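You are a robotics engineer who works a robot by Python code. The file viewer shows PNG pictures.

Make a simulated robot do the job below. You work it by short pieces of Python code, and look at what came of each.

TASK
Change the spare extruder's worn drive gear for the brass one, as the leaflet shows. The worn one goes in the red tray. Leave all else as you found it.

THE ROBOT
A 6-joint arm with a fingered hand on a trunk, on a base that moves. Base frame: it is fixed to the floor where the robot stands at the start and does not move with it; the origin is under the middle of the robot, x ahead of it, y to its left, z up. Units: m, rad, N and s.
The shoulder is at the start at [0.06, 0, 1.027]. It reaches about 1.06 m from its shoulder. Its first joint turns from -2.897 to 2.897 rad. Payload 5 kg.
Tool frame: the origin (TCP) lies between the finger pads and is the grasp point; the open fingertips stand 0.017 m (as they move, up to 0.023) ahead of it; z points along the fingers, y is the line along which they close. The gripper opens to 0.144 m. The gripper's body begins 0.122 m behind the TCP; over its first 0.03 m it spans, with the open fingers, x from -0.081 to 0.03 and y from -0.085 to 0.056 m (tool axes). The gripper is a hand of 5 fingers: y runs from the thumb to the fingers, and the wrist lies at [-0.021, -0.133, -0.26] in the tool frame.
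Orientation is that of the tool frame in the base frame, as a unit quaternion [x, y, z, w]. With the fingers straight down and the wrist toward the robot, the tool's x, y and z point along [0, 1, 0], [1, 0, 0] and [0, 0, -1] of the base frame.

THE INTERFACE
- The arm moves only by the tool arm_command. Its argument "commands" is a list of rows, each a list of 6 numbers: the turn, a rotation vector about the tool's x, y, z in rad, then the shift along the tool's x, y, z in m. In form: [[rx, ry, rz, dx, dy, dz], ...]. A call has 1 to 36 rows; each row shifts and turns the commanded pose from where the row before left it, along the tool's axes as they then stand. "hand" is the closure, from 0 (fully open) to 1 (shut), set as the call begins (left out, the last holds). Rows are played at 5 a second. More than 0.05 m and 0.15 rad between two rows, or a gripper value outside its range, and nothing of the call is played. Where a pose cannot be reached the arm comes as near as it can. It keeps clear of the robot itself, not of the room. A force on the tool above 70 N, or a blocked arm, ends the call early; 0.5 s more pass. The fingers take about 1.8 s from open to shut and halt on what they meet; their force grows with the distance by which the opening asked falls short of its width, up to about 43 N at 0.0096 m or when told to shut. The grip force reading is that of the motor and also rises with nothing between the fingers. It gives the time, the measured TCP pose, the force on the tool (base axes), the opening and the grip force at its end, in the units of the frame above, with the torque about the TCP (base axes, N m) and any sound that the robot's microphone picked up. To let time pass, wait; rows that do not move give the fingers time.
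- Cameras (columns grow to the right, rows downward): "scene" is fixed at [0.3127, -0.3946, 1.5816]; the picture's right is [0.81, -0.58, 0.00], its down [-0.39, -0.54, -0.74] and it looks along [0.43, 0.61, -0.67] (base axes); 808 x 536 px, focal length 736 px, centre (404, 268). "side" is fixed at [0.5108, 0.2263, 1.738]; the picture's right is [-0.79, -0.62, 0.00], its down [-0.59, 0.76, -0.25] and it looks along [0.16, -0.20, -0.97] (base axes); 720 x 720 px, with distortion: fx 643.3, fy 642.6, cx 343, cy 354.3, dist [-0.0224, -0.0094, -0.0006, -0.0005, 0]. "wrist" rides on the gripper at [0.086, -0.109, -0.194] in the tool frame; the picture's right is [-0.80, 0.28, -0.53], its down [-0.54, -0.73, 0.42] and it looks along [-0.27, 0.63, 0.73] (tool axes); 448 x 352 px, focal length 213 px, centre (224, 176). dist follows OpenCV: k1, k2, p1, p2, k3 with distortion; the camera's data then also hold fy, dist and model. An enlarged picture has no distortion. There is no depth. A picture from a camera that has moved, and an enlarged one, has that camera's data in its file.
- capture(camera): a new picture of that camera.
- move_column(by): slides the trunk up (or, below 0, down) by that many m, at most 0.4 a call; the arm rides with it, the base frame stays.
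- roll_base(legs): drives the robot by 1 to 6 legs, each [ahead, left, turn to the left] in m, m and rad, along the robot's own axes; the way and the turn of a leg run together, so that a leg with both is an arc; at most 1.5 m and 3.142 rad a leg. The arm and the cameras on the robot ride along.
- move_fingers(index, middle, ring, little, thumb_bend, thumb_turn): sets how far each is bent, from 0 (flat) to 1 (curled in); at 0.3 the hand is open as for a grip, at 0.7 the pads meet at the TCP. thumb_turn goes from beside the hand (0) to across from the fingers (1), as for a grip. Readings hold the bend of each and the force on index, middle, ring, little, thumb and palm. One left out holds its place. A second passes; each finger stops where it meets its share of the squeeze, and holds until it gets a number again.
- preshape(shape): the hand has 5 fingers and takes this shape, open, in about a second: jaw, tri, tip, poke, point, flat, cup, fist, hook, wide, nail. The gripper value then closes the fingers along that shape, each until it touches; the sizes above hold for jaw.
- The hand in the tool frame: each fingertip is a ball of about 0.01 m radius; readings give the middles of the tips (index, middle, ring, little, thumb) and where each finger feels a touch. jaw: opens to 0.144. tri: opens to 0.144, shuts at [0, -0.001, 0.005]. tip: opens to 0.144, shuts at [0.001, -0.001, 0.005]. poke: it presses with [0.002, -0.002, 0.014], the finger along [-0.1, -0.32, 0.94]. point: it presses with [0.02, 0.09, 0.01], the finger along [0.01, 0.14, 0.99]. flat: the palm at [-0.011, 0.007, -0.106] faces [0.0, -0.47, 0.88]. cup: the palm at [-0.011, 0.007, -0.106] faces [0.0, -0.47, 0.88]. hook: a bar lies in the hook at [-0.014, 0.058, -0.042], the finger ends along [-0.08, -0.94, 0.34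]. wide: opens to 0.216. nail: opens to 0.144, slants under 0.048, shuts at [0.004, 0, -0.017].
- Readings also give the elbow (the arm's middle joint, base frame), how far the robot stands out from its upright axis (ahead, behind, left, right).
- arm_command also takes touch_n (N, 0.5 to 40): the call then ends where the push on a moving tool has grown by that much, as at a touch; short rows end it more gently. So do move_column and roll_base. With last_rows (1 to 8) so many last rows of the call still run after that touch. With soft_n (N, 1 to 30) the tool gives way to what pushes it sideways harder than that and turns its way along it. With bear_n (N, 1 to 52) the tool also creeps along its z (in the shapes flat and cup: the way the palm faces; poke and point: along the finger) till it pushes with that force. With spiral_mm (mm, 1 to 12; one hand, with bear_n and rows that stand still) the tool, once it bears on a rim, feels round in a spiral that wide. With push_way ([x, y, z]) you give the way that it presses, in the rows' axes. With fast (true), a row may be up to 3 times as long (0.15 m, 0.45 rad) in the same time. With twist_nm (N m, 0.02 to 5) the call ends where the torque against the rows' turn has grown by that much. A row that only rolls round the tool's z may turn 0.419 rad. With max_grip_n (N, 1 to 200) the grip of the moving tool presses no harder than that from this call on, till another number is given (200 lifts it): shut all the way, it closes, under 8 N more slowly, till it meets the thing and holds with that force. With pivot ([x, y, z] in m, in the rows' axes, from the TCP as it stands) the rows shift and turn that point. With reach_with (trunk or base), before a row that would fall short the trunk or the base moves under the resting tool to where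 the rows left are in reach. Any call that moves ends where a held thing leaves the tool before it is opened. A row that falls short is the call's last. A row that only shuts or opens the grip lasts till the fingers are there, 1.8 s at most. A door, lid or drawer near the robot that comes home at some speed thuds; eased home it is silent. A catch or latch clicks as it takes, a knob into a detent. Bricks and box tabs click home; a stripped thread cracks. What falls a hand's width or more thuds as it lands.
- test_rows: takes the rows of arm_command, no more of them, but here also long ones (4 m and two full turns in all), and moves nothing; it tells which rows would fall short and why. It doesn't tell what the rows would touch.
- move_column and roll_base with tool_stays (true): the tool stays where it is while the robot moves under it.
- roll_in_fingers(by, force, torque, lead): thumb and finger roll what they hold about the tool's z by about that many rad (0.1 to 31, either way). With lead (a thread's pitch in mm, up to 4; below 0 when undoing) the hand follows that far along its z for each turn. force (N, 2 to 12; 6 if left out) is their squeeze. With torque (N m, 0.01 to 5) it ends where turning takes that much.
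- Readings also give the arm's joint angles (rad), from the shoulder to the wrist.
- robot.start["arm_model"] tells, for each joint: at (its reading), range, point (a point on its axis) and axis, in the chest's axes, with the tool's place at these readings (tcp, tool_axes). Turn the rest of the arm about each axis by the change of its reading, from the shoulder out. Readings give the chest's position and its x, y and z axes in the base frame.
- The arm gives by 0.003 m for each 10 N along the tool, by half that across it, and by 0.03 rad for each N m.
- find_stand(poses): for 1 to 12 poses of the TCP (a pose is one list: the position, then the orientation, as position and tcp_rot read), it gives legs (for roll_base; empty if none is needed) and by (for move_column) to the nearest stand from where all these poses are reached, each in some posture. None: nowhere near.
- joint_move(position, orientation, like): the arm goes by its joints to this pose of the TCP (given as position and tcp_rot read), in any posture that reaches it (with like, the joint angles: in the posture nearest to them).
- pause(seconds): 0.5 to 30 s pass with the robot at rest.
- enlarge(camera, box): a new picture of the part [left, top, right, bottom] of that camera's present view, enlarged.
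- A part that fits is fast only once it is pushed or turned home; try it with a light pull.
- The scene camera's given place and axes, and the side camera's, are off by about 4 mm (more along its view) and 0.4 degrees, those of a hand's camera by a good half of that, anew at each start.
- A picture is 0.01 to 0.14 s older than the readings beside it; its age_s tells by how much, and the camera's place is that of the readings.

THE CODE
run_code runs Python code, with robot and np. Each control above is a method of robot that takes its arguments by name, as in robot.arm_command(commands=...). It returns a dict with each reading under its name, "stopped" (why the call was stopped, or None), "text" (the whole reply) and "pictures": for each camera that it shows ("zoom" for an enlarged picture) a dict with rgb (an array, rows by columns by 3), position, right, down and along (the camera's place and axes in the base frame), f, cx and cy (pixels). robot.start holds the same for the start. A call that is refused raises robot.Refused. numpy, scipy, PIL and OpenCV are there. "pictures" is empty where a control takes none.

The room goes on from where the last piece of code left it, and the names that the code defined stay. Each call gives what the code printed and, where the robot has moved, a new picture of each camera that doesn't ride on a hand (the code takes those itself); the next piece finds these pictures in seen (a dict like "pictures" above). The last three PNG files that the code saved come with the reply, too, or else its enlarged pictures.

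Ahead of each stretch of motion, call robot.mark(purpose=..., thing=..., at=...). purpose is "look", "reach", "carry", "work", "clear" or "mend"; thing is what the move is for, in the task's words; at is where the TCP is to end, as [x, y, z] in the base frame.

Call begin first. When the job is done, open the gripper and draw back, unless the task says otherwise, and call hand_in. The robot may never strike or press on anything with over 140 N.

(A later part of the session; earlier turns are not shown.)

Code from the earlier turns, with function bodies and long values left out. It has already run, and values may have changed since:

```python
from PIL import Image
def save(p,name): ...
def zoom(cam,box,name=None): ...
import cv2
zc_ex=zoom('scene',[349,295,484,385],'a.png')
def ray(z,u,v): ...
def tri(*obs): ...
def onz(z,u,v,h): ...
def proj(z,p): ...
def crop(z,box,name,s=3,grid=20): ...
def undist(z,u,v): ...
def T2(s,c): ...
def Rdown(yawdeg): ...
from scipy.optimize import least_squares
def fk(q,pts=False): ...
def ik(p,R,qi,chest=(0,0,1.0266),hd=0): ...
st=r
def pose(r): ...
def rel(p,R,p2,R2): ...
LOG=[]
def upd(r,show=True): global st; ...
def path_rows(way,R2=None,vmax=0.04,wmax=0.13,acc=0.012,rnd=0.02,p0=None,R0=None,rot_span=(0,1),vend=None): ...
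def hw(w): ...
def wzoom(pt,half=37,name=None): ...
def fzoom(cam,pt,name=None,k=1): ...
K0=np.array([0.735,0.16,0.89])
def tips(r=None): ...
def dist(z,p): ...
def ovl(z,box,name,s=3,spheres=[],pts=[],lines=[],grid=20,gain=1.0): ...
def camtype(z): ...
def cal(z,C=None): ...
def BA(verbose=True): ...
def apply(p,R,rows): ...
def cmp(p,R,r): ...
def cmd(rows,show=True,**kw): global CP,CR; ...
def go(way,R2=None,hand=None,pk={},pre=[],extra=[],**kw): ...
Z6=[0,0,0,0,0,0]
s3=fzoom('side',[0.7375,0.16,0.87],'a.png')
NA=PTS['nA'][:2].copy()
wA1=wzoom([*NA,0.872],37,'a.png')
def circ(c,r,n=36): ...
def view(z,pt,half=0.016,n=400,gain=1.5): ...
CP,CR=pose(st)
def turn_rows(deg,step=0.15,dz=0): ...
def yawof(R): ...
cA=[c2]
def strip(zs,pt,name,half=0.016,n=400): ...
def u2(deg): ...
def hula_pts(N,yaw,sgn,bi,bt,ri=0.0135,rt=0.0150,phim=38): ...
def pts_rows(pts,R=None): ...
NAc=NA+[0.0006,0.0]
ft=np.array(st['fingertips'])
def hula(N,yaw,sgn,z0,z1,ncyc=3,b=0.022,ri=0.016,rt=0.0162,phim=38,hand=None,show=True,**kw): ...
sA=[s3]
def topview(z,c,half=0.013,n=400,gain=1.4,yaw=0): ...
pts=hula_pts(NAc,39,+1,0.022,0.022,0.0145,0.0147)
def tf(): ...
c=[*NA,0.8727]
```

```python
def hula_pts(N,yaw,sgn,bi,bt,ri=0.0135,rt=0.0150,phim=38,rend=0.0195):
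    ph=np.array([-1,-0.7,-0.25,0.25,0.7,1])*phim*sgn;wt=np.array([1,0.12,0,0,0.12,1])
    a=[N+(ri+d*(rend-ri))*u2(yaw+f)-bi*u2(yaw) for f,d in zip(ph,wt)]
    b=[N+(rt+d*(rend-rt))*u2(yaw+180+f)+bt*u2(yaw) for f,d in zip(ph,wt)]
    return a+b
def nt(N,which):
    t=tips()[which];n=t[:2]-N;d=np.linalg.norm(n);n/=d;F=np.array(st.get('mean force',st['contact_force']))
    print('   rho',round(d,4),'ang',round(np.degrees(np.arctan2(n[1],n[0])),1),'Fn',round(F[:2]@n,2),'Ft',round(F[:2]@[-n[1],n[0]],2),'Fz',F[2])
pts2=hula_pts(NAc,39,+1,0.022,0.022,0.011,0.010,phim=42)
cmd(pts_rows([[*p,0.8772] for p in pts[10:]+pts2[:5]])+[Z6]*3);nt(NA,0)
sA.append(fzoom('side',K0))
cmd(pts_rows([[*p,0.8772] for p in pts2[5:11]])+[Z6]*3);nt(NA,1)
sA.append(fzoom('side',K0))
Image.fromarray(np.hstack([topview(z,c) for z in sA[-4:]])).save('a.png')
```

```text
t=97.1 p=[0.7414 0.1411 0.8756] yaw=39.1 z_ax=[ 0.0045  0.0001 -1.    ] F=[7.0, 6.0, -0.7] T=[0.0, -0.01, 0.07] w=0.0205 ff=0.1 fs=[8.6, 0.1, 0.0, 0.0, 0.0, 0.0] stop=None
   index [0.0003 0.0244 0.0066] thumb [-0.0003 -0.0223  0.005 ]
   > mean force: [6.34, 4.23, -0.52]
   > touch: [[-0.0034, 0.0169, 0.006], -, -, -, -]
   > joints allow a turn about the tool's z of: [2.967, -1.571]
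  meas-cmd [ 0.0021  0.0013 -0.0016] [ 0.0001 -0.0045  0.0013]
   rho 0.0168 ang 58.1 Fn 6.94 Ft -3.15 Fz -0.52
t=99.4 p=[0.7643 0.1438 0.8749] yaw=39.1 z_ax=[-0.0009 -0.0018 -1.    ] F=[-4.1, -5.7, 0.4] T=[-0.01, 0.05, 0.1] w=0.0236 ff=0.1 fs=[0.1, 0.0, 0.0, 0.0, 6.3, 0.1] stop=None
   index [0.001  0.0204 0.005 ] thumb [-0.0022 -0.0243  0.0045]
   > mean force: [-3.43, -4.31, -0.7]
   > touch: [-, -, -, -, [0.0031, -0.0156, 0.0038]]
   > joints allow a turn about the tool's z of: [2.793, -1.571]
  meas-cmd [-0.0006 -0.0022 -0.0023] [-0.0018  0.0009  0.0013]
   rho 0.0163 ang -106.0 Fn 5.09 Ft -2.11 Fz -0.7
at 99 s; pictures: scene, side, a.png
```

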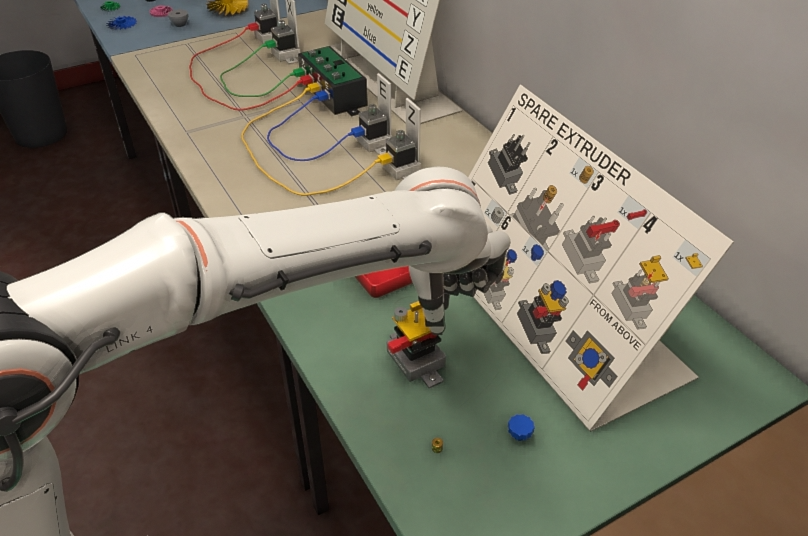

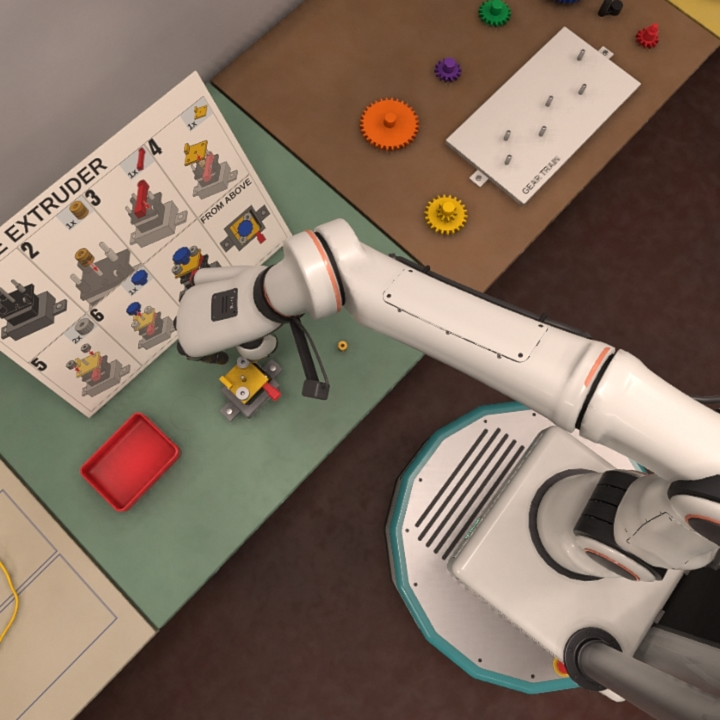

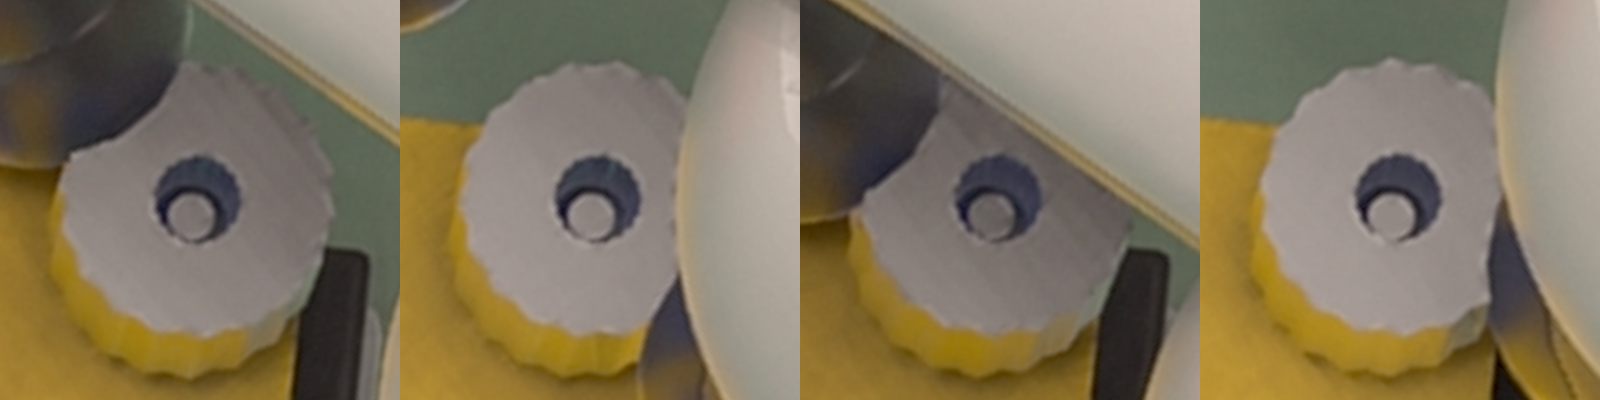

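```python
from scipy.ndimage import map_coordinates,gaussian_filter
def fit_circle(z,c,rad,sign=1,search=0.0007,it=3,angs=None,chan=None,ret=False):
    """centre of a circular edge on the horizontal plane through c; sign=+1: brighter outside"""
    z=cal(z);img=z['rgb'].astype(float)
    g=img.mean(2) if chan is None else img@np.array(chan)
    g=gaussian_filter(g,0.7);c=np.array(c,float)
    A=np.radians(np.arange(0,360,5) if angs is None else angs)
    for _ in range(it):
        rs=np.linspace(rad-search,rad+search,41)
        Pw=c+np.stack([np.outer(np.cos(A),rs),np.outer(np.sin(A),rs),np.zeros((len(A),41))],-1)-z['position']
        w=Pw@z['along'];u=z['cx']+z['f']*(Pw@z['right'])/w;v=z['cy']+z['f']*(Pw@z['down'])/w
        pr=map_coordinates(g,[v,u],order=3,mode='nearest');d=np.gradient(pr,axis=1)*sign
        k=d.argmax(1);wt=np.clip(d.max(1),0,None);wt=np.minimum(wt,np.percentile(wt,60));r=rs[k]
        s=least_squares(lambda x:(x[0]*np.cos(A)+x[1]*np.sin(A)+x[2]-(r-rad))*wt/wt.mean()*1e4,[0,0,0],loss='cauchy',x_scale=1e-4)
        c[:2]+=s.x[:2];rad+=s.x[2]
    return c,rad
def height_from(z,c,xy):
    """height at which the ray through c passes over xy"""
    o=cal(z)['position'];d=c-o;t=(np.array(xy)-o[:2])@d[:2]/(d[:2]@d[:2]);return o[2]+t*d[2]
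cA0,rr=fit_circle(s3,[*NA,0.8721],0.0027);print(cA0,rr)
def nut_h(z,ref,guess):
    o=cal(z)['position'];c,r=fit_circle(z,[*ref[:2],guess],0.0027)
    return height_from(z,c,ref[:2]),r
for z in sA: print(nut_h(z,cA0,0.8727))
def hula(N,yaw,sgn,z0,z1,ncyc=3,b=0.022,ri=0.011,rt=0.010,phim=42,start=0,**kw):
    pts=[]
    for c_ in range(ncyc+1): pts+=hula_pts(N,yaw,sgn,b,b,ri,rt,phim)
    pts=pts[start:start+12*ncyc]
    P3=[[*p,z] for p,z in zip(pts,np.linspace(z0,z1,len(pts)))]
    return cmd(pts_rows(P3,Rdown(yaw)),**kw)
hula(NAc,39,+1,0.8775,0.878,start=11)
sA.append(fzoom('side',K0));print(nut_h(sA[-1],cA0,0.8735))
Image.fromarray(np.hstack([topview(z,c) for z in sA[-2:]])).save('a.png')
```

```text
[0.7514 0.1427 0.8721] 0.002774694774319017
(np.float64(0.8721109197351865), np.float64(0.0027743341790991147))
(np.float64(0.8726195705759922), np.float64(0.0027956058373928548))
(np.float64(0.872622413234663), np.float64(0.002798435648929436))
(np.float64(0.8727904674889413), np.float64(0.0027968931861155543))
(np.float64(0.8729131510127794), np.float64(0.002802429177887579))
(np.float64(0.8731730920380804), np.float64(0.002790888736571285))
t=107.1 p=[0.7635 0.1441 0.876 ] yaw=39.1 z_ax=[-0.0018  0.0009 -1.    ] F=[-4.5, -2.4, 0.3] T=[0.02, 0.01, 0.02] w=0.0227 ff=0.1 fs=[0.0, 0.1, 0.0, 0.1, 4.6, 0.0] stop=None
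   index [0.001  0.0204 0.005 ] thumb [-0.0032 -0.0252  0.0048]
   > touch: [-, -, -, -, [0.0026, -0.0173, 0.0055]]
   > joints allow a turn about the tool's z of: [2.793, -1.571]
  meas-cmd [-0.0014 -0.0019 -0.002 ] [0.0009 0.0018 0.0013]
(np.float64(0.8738529994461373), np.float64(0.0027983013208264683))
at 107 s; pictures: scene, side, a.png
```

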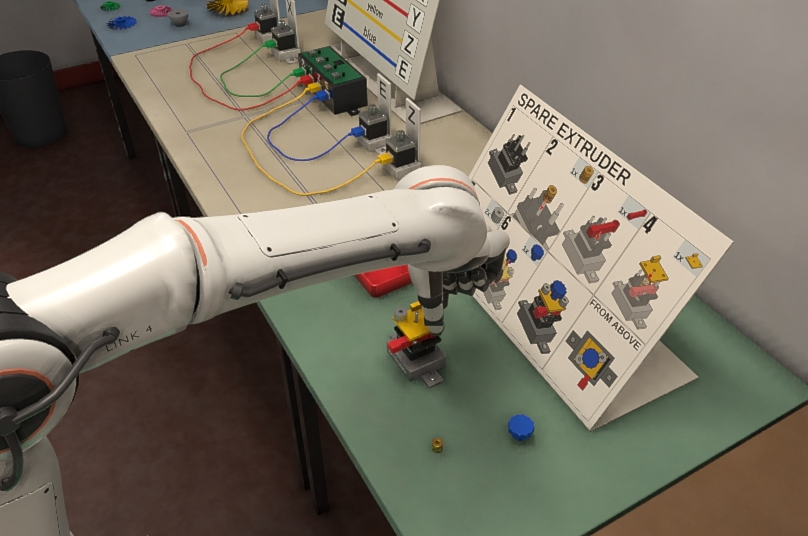

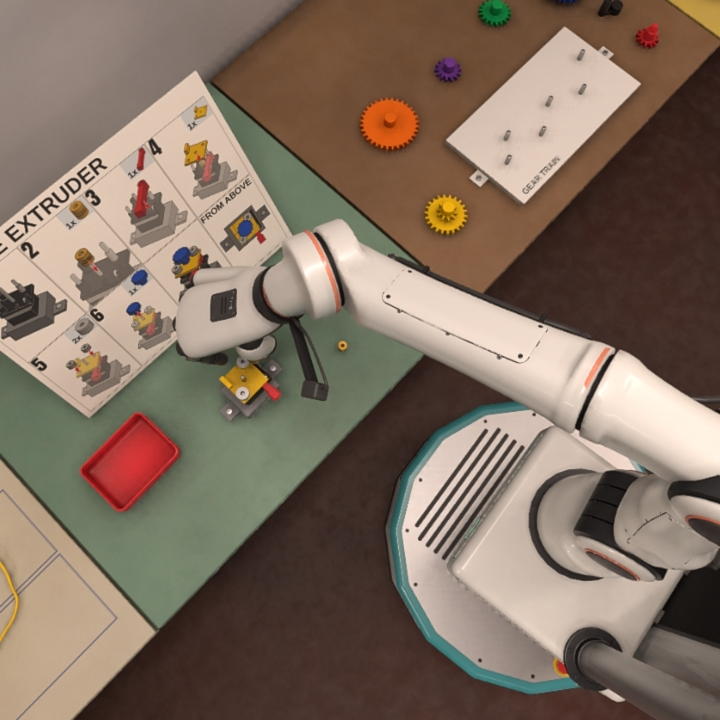

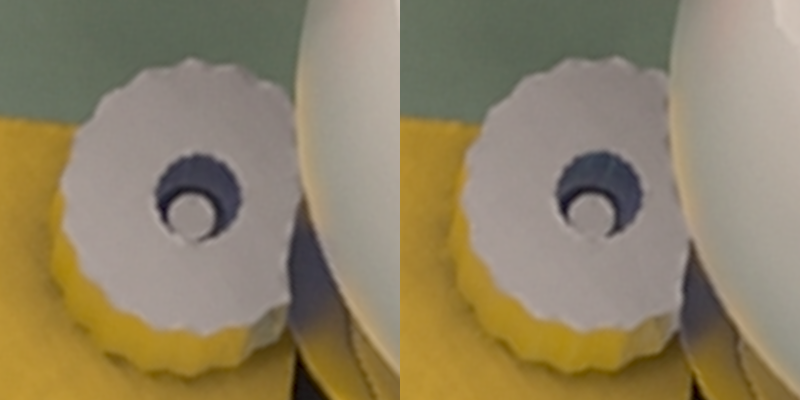

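```python
hA=0.87385
for i in range(3):
    z0=max(0.8775,hA+0.0025)
    hula(NAc,39,+1,z0,z0+0.0006,start=11,show=False)
    sA.append(fzoom('side',K0));h,r_=nut_h(sA[-1],cA0,hA+0.0006)
    print(i,round(h,5),round(r_,5),st['stopped'],[l for l in st['text'].split('\n') if 'heard' in l]);nt(NA,1)
    d=h-hA;hA=h
    if d<0.0003 or d>0.0015: break
Image.fromarray(np.hstack([topview(z,c) for z in sA[-3:]])).save('a.png')
w6=wzoom([*NA,0.872],37,'b.png')
```

```text
0 0.87456 0.00279 None []
   rho 0.0177 ang -106.7 Fn 4.12 Ft -2.94 Fz -0.6
1 0.87581 0.00278 None []
   rho 0.0163 ang -97.0 Fn 4.76 Ft -1.02 Fz 0.5
2 0.87518 0.0028 None []
   rho 0.0155 ang -109.4 Fn 3.93 Ft -0.32 Fz 0.6
at 131 s; pictures: scene, side, a.png, b.png
```

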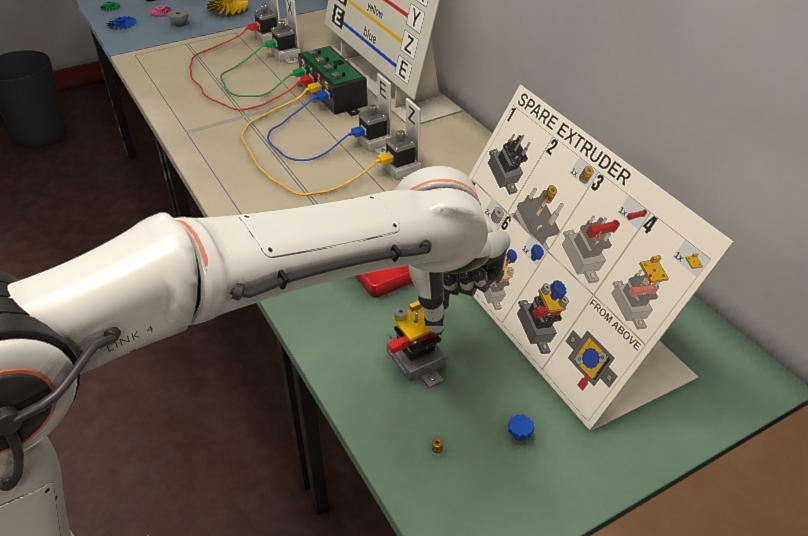

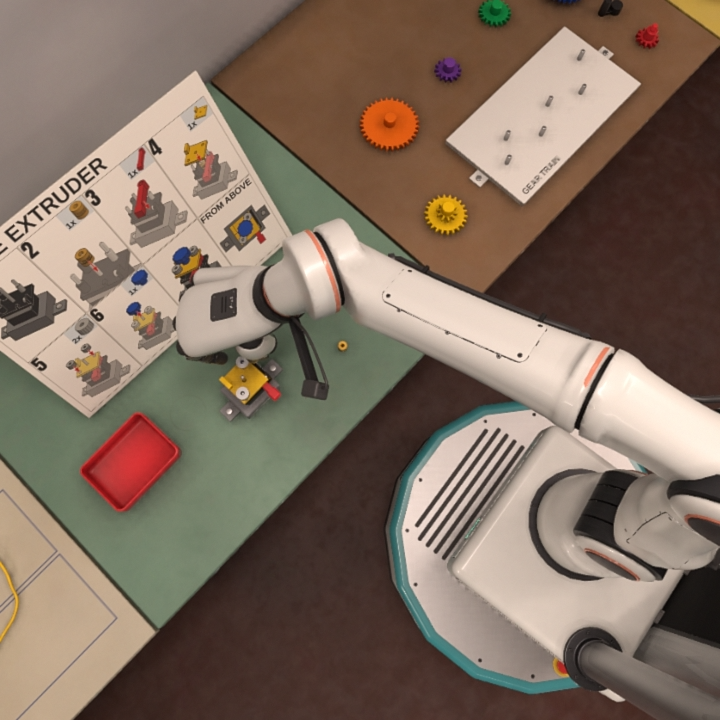

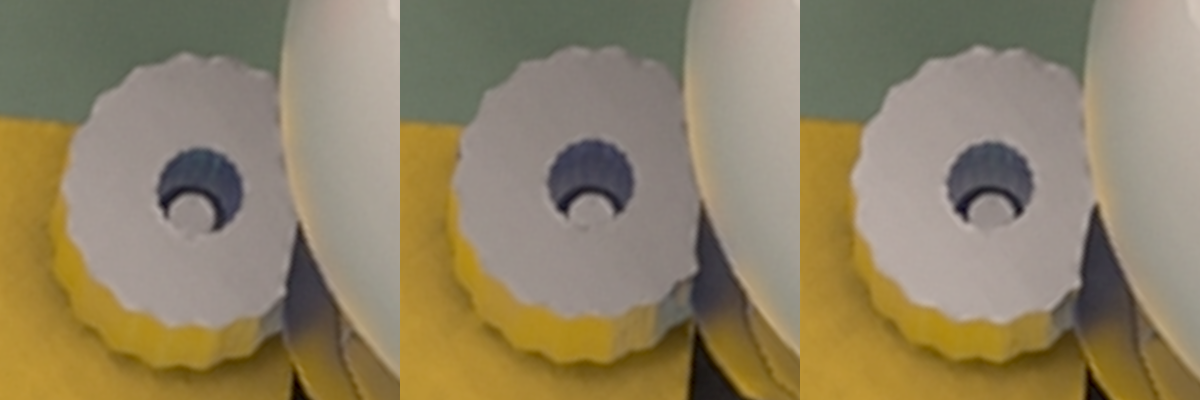

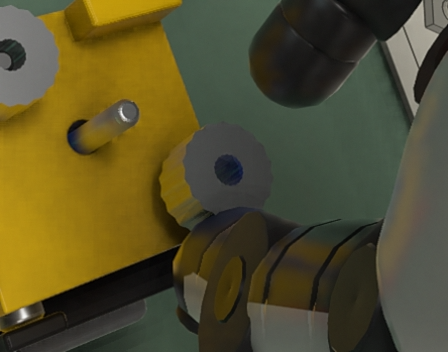

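```python
robot.mark(purpose='work',thing='lift the far thumb nut off its stud',at=[*NA,0.895])
p1=NAc+0.0215*u2(39+180+30)+0.022*u2(39)
cmd(pts_rows([[*(CP[:2]+p1)/2,0.878],[*p1,0.878],[*(p1+NAc)/2,0.8775],[*NAc,0.8772]]))
cmd([Z6],hand=1.0,max_grip_n=7)
nA_grasp=st;wAg=wzoom([*NA,0.875],37,'a.png')
cmd([[0,0,0,0,0,-d] for d in (0.0015,0.002,0.003,0.004,0.005,0.005)],touch_n=4)
wAl=wzoom(pose(st)[0],37,'b.png');s2=fzoom('side',K0,'c.png')
```

```text
t=132.2 p=[0.7512 0.1424 0.8741] yaw=39.1 z_ax=[ 0.0018 -0.0009 -1.    ] F=[-0.2, 0.1, 0.0] T=[-0.03, 0.03, 0.0] w=0.0235 ff=0.1 fs=[0.0, 0.1, 0.0, 0.0, 0.0, 0.0] stop=None
   index [0.0015 0.0199 0.0048] thumb [ 0.0011 -0.02    0.003 ]
   > joints allow a turn about the tool's z of: [2.967, -1.571]
  meas-cmd [-0.0007 -0.0001 -0.0031] [-0.0009 -0.0018  0.0013]
t=133.2 p=[0.7515 0.1422 0.8739] yaw=39.1 z_ax=[ 0.  0. -1.] F=[2.1, 0.0, 0.8] T=[-0.02, -0.02, -0.06] w=0.0131 ff=6.7 fs=[6.4, 0.0, 0.0, 0.0, 5.4, 0.0] stop=None
   index [0.0019 0.0171 0.0056] thumb [ 0.0002 -0.0172  0.004 ]
   > mean force: [0.46, -0.37, 0.29]
   > touch: [[0.0005, 0.0099, 0.006], -, -, -, [0.0, -0.008, 0.0043]]
   > joints allow a turn about the tool's z of: [2.967, -1.571]
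  meas-cmd [-0.0004 -0.0003 -0.0033] [-0.      0.      0.0013]
t=134.4 p=[0.7506 0.1426 0.8743] yaw=39.1 z_ax=[ 0.  0. -1.] F=[1.9, 0.3, 0.4] T=[-0.02, -0.03, 0.01] w=0.013 ff=7.0 fs=[7.2, 0.0, 0.0, 0.1, 6.7, 0.0] stop=stopped in row 4: the force on the tool changed by as much as was asked; the commanded pose now lies on the row's line, as far along as the tool got
   index [0.001  0.0162 0.0057] thumb [ 0.0002 -0.0172  0.004 ]
   > touch: [[0.0017, 0.0093, 0.0055], -, -, -, [-0.0002, -0.0081, 0.0038]]
   > joints allow a turn about the tool's z of: [2.967, -1.571]
   > stopped in row 4: the force on the tool changed by as much as was asked; the commanded pose now lies on the row's line, as far along as the tool got
  meas-cmd [-0.0013  0.0001 -0.0029] [-0.      0.      0.0013]
at 134 s; pictures: scene, side, a.png, b.png, c.png
```

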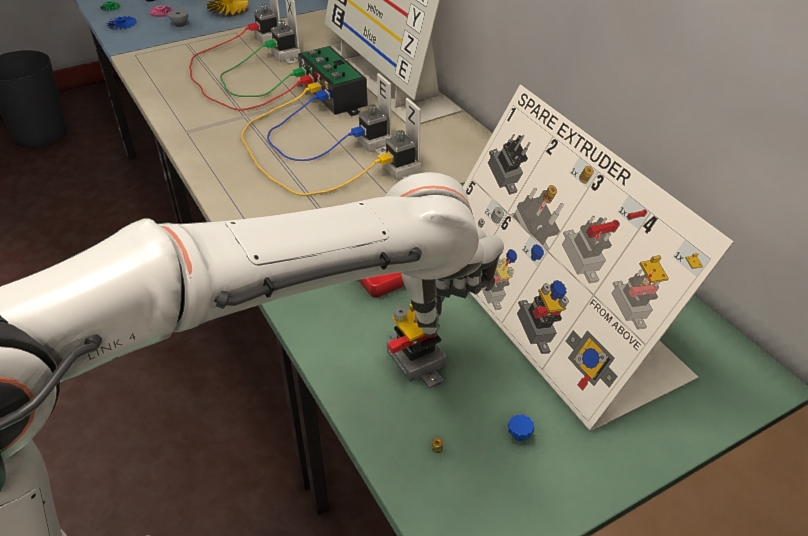

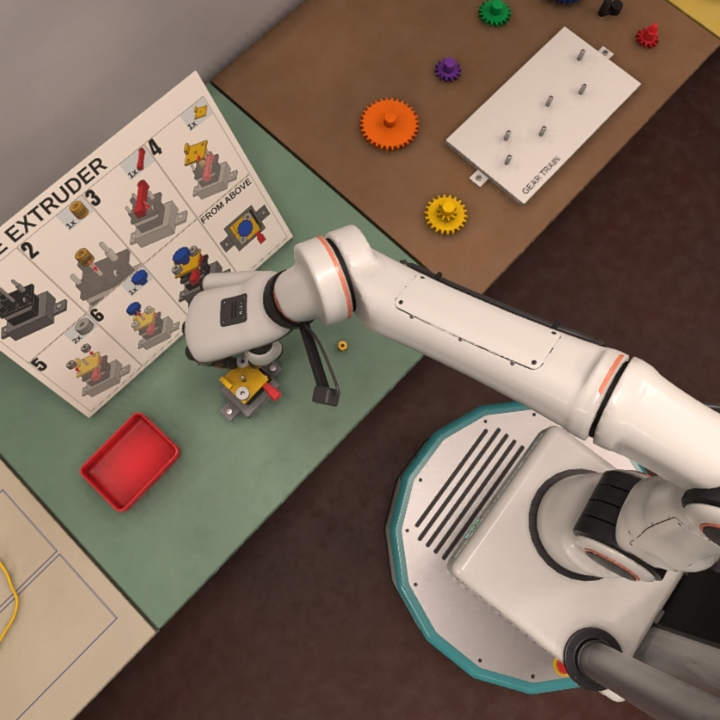

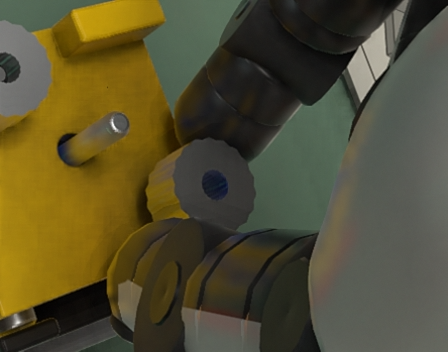

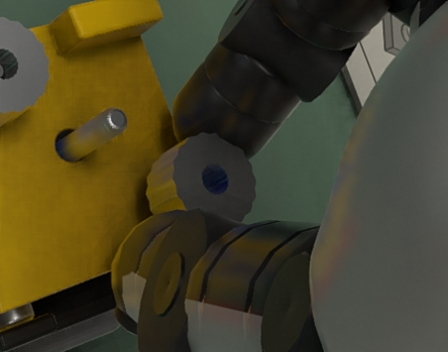

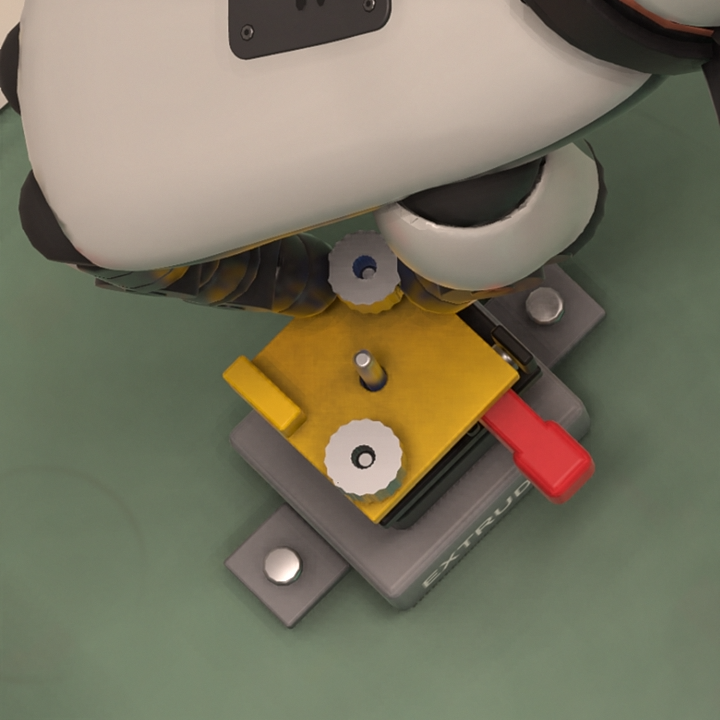

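```python
sA.append(s2)
c_,r_=fit_circle(s2,[*cA0[:2],0.875],0.0027);print(c_,cA0,r_,nut_h(s2,cA0,0.875))
for z in sA[-4:-1]: print(fit_circle(z,[*cA0[:2],0.875],0.0027))
for z in (wAg,wAl,w6,wA1):
    zz=cal(z);c_,r_=fit_circle(z,[*cA0[:2],0.875 if z is not wA1 else 0.8721],0.0027,search=0.001);print(c_,r_,height_from(z,c_,cA0[:2]))
for r in LOG[-16:]: print(r['time_s'],r['position'],r['stopped'] is not None)
Image.fromarray(np.hstack([topview(z,[*NA,0.875]) for z in (sA[-2],s2,wAg,wAl)])).save('a.png')
```

```text
[0.7514 0.1426 0.875 ] [0.7514 0.1427 0.8721] 0.0027937207513663302 (np.float64(0.8753776852352073), np.float64(0.0027937207513663302))
(array([0.7512, 0.1427, 0.875 ]), np.float64(0.002789889206735815))
(array([0.7518, 0.1433, 0.875 ]), np.float64(0.002784659171354156))
(array([0.7516, 0.1433, 0.875 ]), np.float64(0.002802631517136264))
[0.7511 0.1408 0.875 ] 0.002749669333428475 0.8745540405767032
[0.7508 0.1415 0.875 ] 0.0027500590001011955 0.8741674247441541
[0.7532 0.1419 0.875 ] 0.0027993718645571955 0.8778292864057498
[0.7514 0.1424 0.8721] 0.0027635675378517317 0.872050991546309
79.1 [0.7519, 0.1426, 0.8754] False
80.8 [0.7516, 0.1415, 0.8768] False
81.9 [0.7519, 0.1429, 0.8754] False
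82.6 [0.7518, 0.143, 0.8757] False
90.2 [0.7641, 0.1367, 0.877] False
92.1 [0.7449, 0.1383, 0.8769] False
94.4 [0.7577, 0.1447, 0.8746] False
97.1 [0.7414, 0.1411, 0.8756] False
99.4 [0.7643, 0.1438, 0.8749] False
107.1 [0.7635, 0.1441, 0.876] False
114.9 [0.7638, 0.1439, 0.8762] False
122.9 [0.765, 0.1444, 0.8763] False
130.8 [0.7635, 0.1446, 0.876] False
132.2 [0.7512, 0.1424, 0.8741] False
133.2 [0.7515, 0.1422, 0.8739] False
134.4 [0.7506, 0.1426, 0.8743] True
at 134 s; pictures: a.png
```

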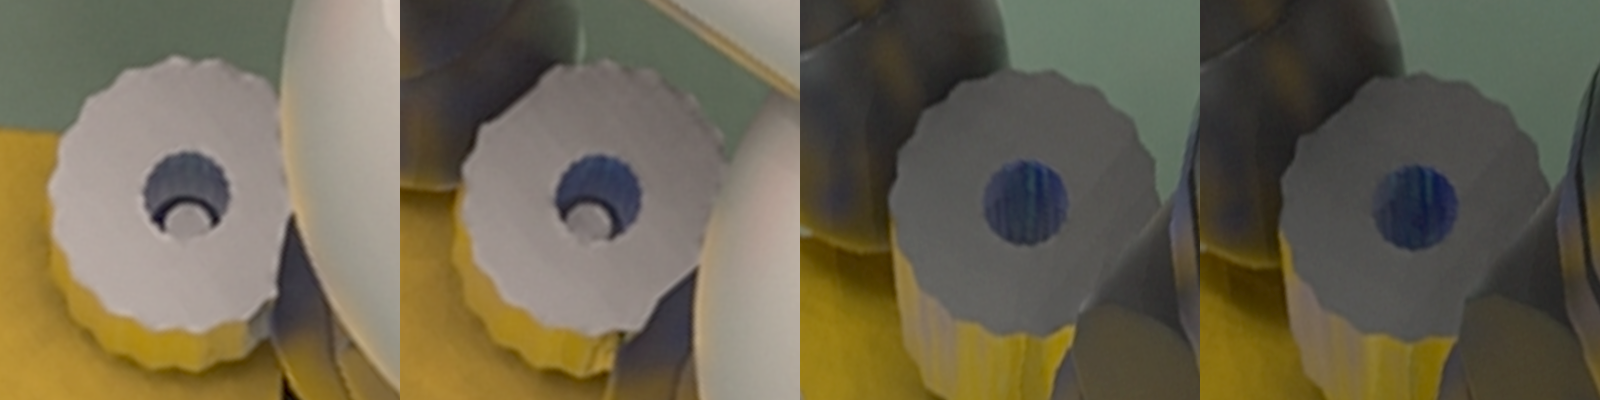

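```python
CP=np.array([CP[0],CP[1],pose(st)[0][2]+0.001])
rows=[Z6]+turn_rows(-30,dz=0.003)
cmd(rows,hand=hw(0.025))
cmd([Z6]+turn_rows(60,dz=0.0015),hand=1.0,max_grip_n=7)
nA_grasp=st;wAg=wzoom([*NA,0.875],37,'a.png')
cmd([[0,0,0,0,0,-d] for d in (0.0015,0.002,0.003,0.004,0.005,0.004)],touch_n=4)
wAl=wzoom(pose(st)[0],37,'b.png');s2=fzoom('side',K0,'c.png')
```

```text
t=136.8 p=[0.7513 0.1431 0.8775] yaw=8.9 z_ax=[ 0.0065  0.0076 -1.    ] F=[-0.3, 0.3, 0.0] T=[0.01, 0.04, 0.01] w=0.0255 ff=0.0 fs=[0.0, 0.1, 0.1, 0.0, 0.0, 0.1] stop=None
   index [-0.0001  0.0229  0.0056] thumb [-0.0001 -0.0237  0.0036]
   > joints allow a turn about the tool's z of: [2.443, -2.094]
  meas-cmd [-0.0006  0.0006 -0.0008] [ 0.0076 -0.0065 -0.0014]
t=139.6 p=[0.7511 0.1429 0.8787] yaw=69.0 z_ax=[ 0.0082  0.0005 -1.    ] F=[-0.2, -0.4, -0.6] T=[0.03, 0.0, 0.01] w=0.0134 ff=7.3 fs=[6.0, 0.0, 0.0, 0.1, 5.7, 0.1] stop=None
   index [0.0011 0.0155 0.0064] thumb [ 0.0002 -0.0197  0.0037]
   > touch: [[-0.0009, 0.0082, 0.0057], -, -, -, [0.0008, -0.0099, 0.0034]]
   > joints allow a turn about the tool's z of: [3.491, -1.047]
  meas-cmd [-0.0008  0.0004 -0.0011] [ 0.0005 -0.0082  0.0004]
t=141.1 p=[0.7506 0.1426 0.8997] yaw=68.7 z_ax=[ 0.002  -0.0004 -1.    ] F=[-0.7, -0.5, -1.1] T=[-0.02, -0.02, 0.05] w=0.0135 ff=7.1 fs=[5.7, 0.0, 0.0, 0.0, 6.1, 0.1] stop=None
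   index [0.0008 0.0155 0.0059] thumb [ 0.0002 -0.0197  0.0037]
   > touch: [[-0.0004, 0.0075, 0.0064], -, -, -, [0.0005, -0.0104, 0.0042]]
   > joints allow a turn about the tool's z of: [3.316, -1.047]
  meas-cmd [-0.0013  0.0001  0.0004] [-0.0004 -0.002  -0.0055]
at 141 s; pictures: scene, side, a.png, b.png, c.png
```

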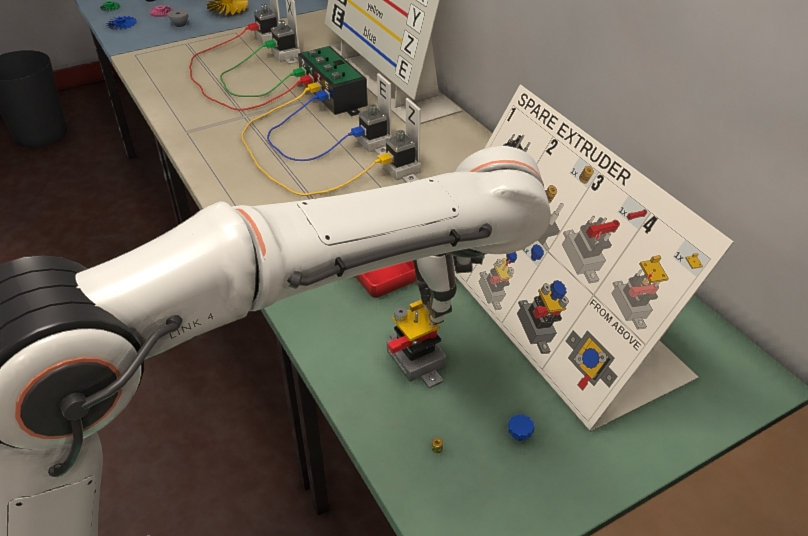

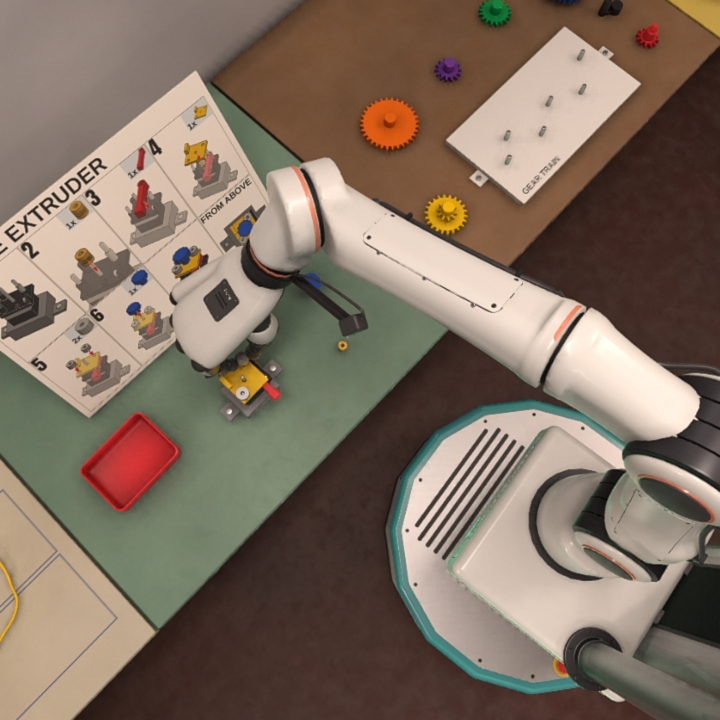

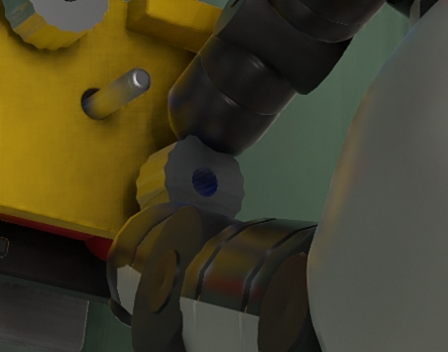

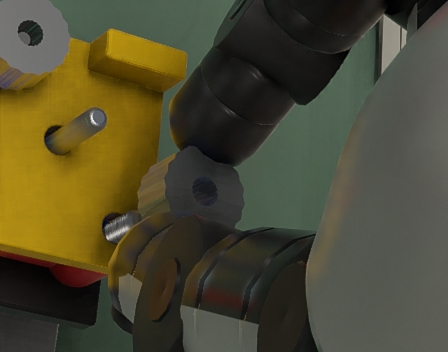

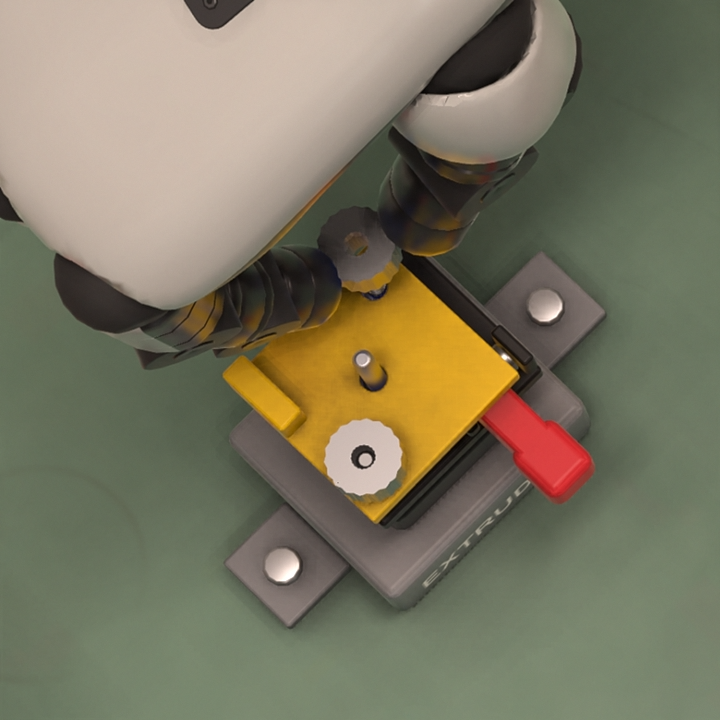

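```python
PA=np.array([0.722,0.035])
robot.mark(purpose='carry',thing='far thumb nut to the table',at=[*PA,0.799])
go([[0.735,0.065,0.905],[*PA,0.85],[*PA,0.806]],Rdown(70),pk=dict(rnd=0.035,vend=0.007))
cmd([[0,0,0,0,0,0.0015]]*9,touch_n=2.5)
w_=wzoom(pose(st)[0],37,'a.png');s2=fzoom('side',[*PA,0.8],'b.png');c2=fzoom('scene',[*PA,0.8],'c.png')
```

```text
t=143.2 p=[0.7211 0.0357 0.8068] yaw=69.7 z_ax=[ 0.0013 -0.0043 -1.    ] F=[0.6, 0.3, -1.0] T=[-0.01, 0.03, 0.0] w=0.0135 ff=7.1 fs=[5.6, 0.0, 0.1, 0.0, 5.9, 0.1] stop=None
   index [0.0008 0.0155 0.0059] thumb [ 0.0002 -0.0197  0.0037]
   > touch: [[-0.0008, 0.0078, 0.0058], -, -, -, [0.0009, -0.0099, 0.0038]]
   > joints allow a turn about the tool's z of: [0.873, -0.873]
  meas-cmd [-0.0009  0.0007  0.0008] [-0.0043 -0.0013 -0.0049]
t=145.1 p=[0.7227 0.033  0.7982] yaw=69.7 z_ax=[ 0.0032 -0.0046 -1.    ] F=[0.1, -0.8, 1.2] T=[0.02, -0.02, 0.0] w=0.0137 ff=7.4 fs=[6.4, 0.0, 0.0, 0.1, 6.3, 0.0] stop=stopped in row 7: the force on the tool changed by as much as was asked; the commanded pose now lies on the row's line, as far along as the tool got
   index [0.0008 0.0155 0.0059] thumb [ 0.0002 -0.0197  0.0037]
   > touch: [[0.0001, 0.0081, 0.007], -, -, -, [0.0004, -0.0096, 0.0041]]
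   > joints allow a turn about the tool's z of: [0.873, -0.873]
   > stopped in row 7: the force on the tool changed by as much as was asked; the commanded pose now lies on the row's line, as far along as the tool got
  meas-cmd [ 0.0007 -0.002   0.    ] [-0.0046 -0.0032 -0.0049]
at 145 s; pictures: scene, side, a.png, b.png, c.png
```

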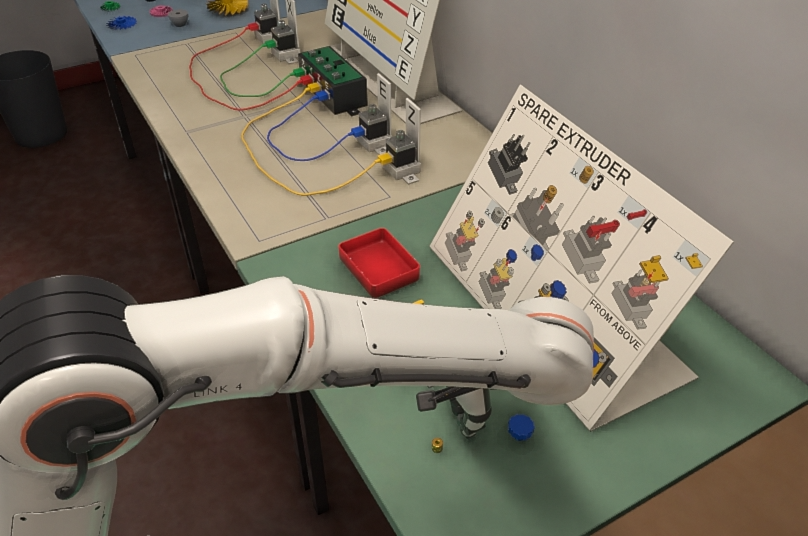

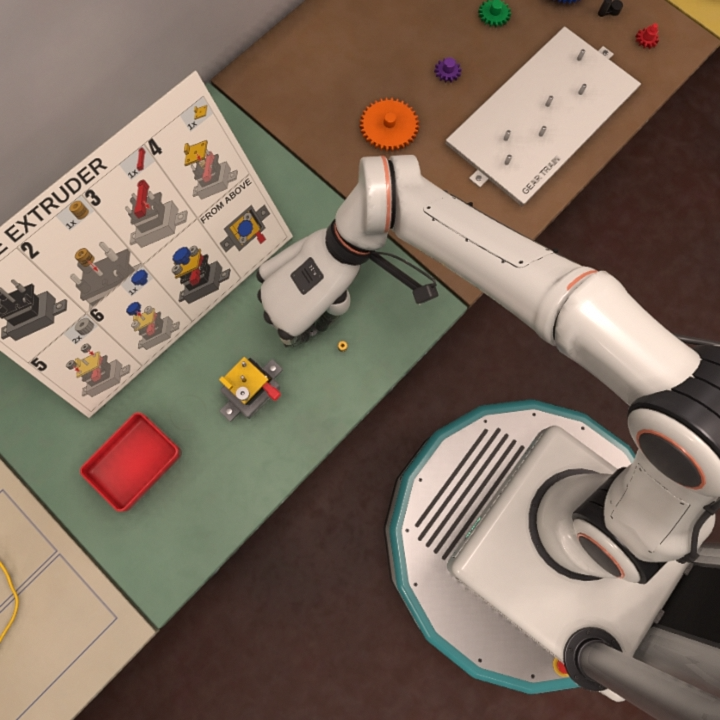

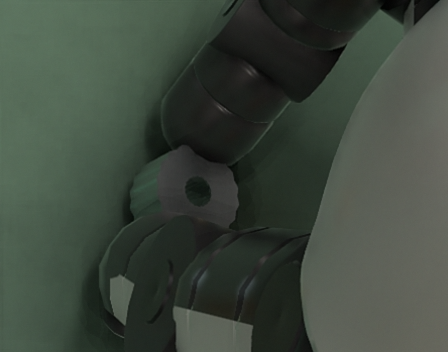

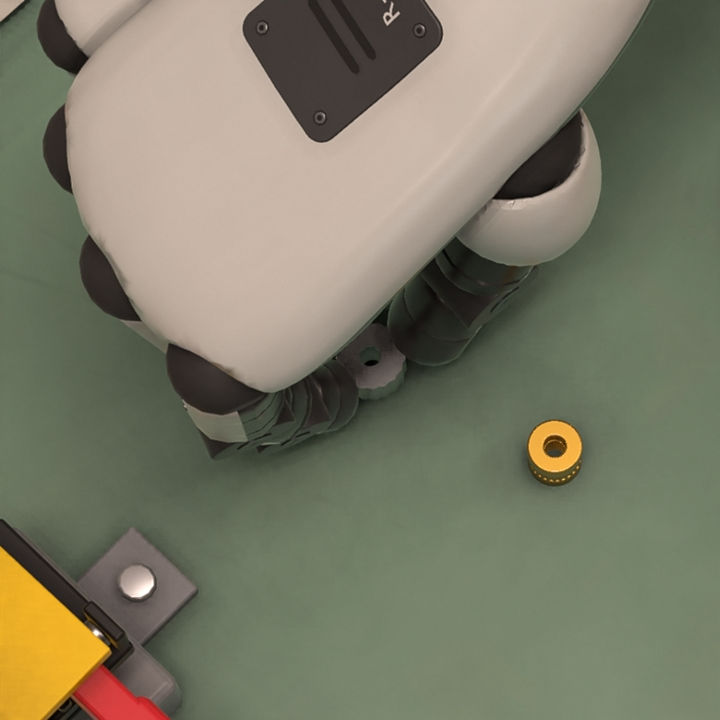

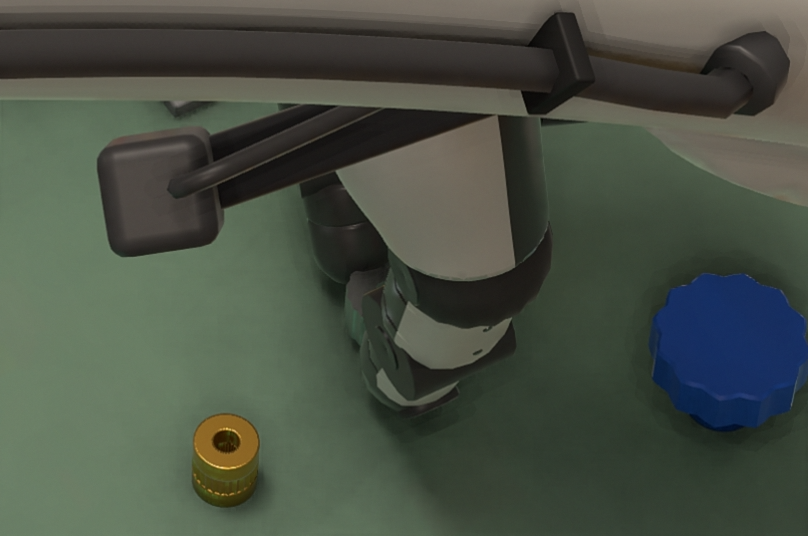

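```python
robot.mark(purpose='clear',thing='far thumb nut',at=[CP[0],CP[1],0.83])
cmd([Z6],hand=hw(0.027))
go([[CP[0],CP[1],0.83]],pk=dict(acc=0.008))
w_pa=wzoom([*PA,0.79],37,'a.png');s_pa=fzoom('side',[*PA,0.8],'b.png');s4=fzoom('side',K0,'c.png')
```

```text
t=146.6 p=[0.7227 0.0331 0.7982] yaw=69.7 z_ax=[ 0.0032 -0.0046 -1.    ] F=[0.1, -0.6, -0.7] T=[0.01, -0.05, -0.04] w=0.0294 ff=0.0 fs=[0.0, 0.0, 0.0, 0.0, 0.1, 0.0] stop=None
   index [0.0005 0.025  0.0067] thumb [-0.0001 -0.025   0.0035]
   > mean force: [-0.21, -0.02, 0.3]
   > joints allow a turn about the tool's z of: [0.873, -0.873]
  meas-cmd [ 0.0007 -0.0019  0.    ] [-0.0046 -0.0032 -0.0049]
t=147.8 p=[0.7202 0.0346 0.8299] yaw=69.7 z_ax=[ 0.0032 -0.0046 -1.    ] F=[-0.3, 0.9, -0.5] T=[-0.01, 0.01, -0.06] w=0.0281 ff=0.1 fs=[0.1, 0.0, 0.0, 0.0, 0.1, 0.0] stop=None
   index [0.0001 0.0239 0.0061] thumb [-0.0001 -0.025   0.0035]
   > joints allow a turn about the tool's z of: [0.873, -0.873]
  meas-cmd [-0.0018 -0.0004 -0.0001] [-0.0046 -0.0032 -0.0049]
at 148 s; pictures: scene, side, a.png, b.png, c.png
```

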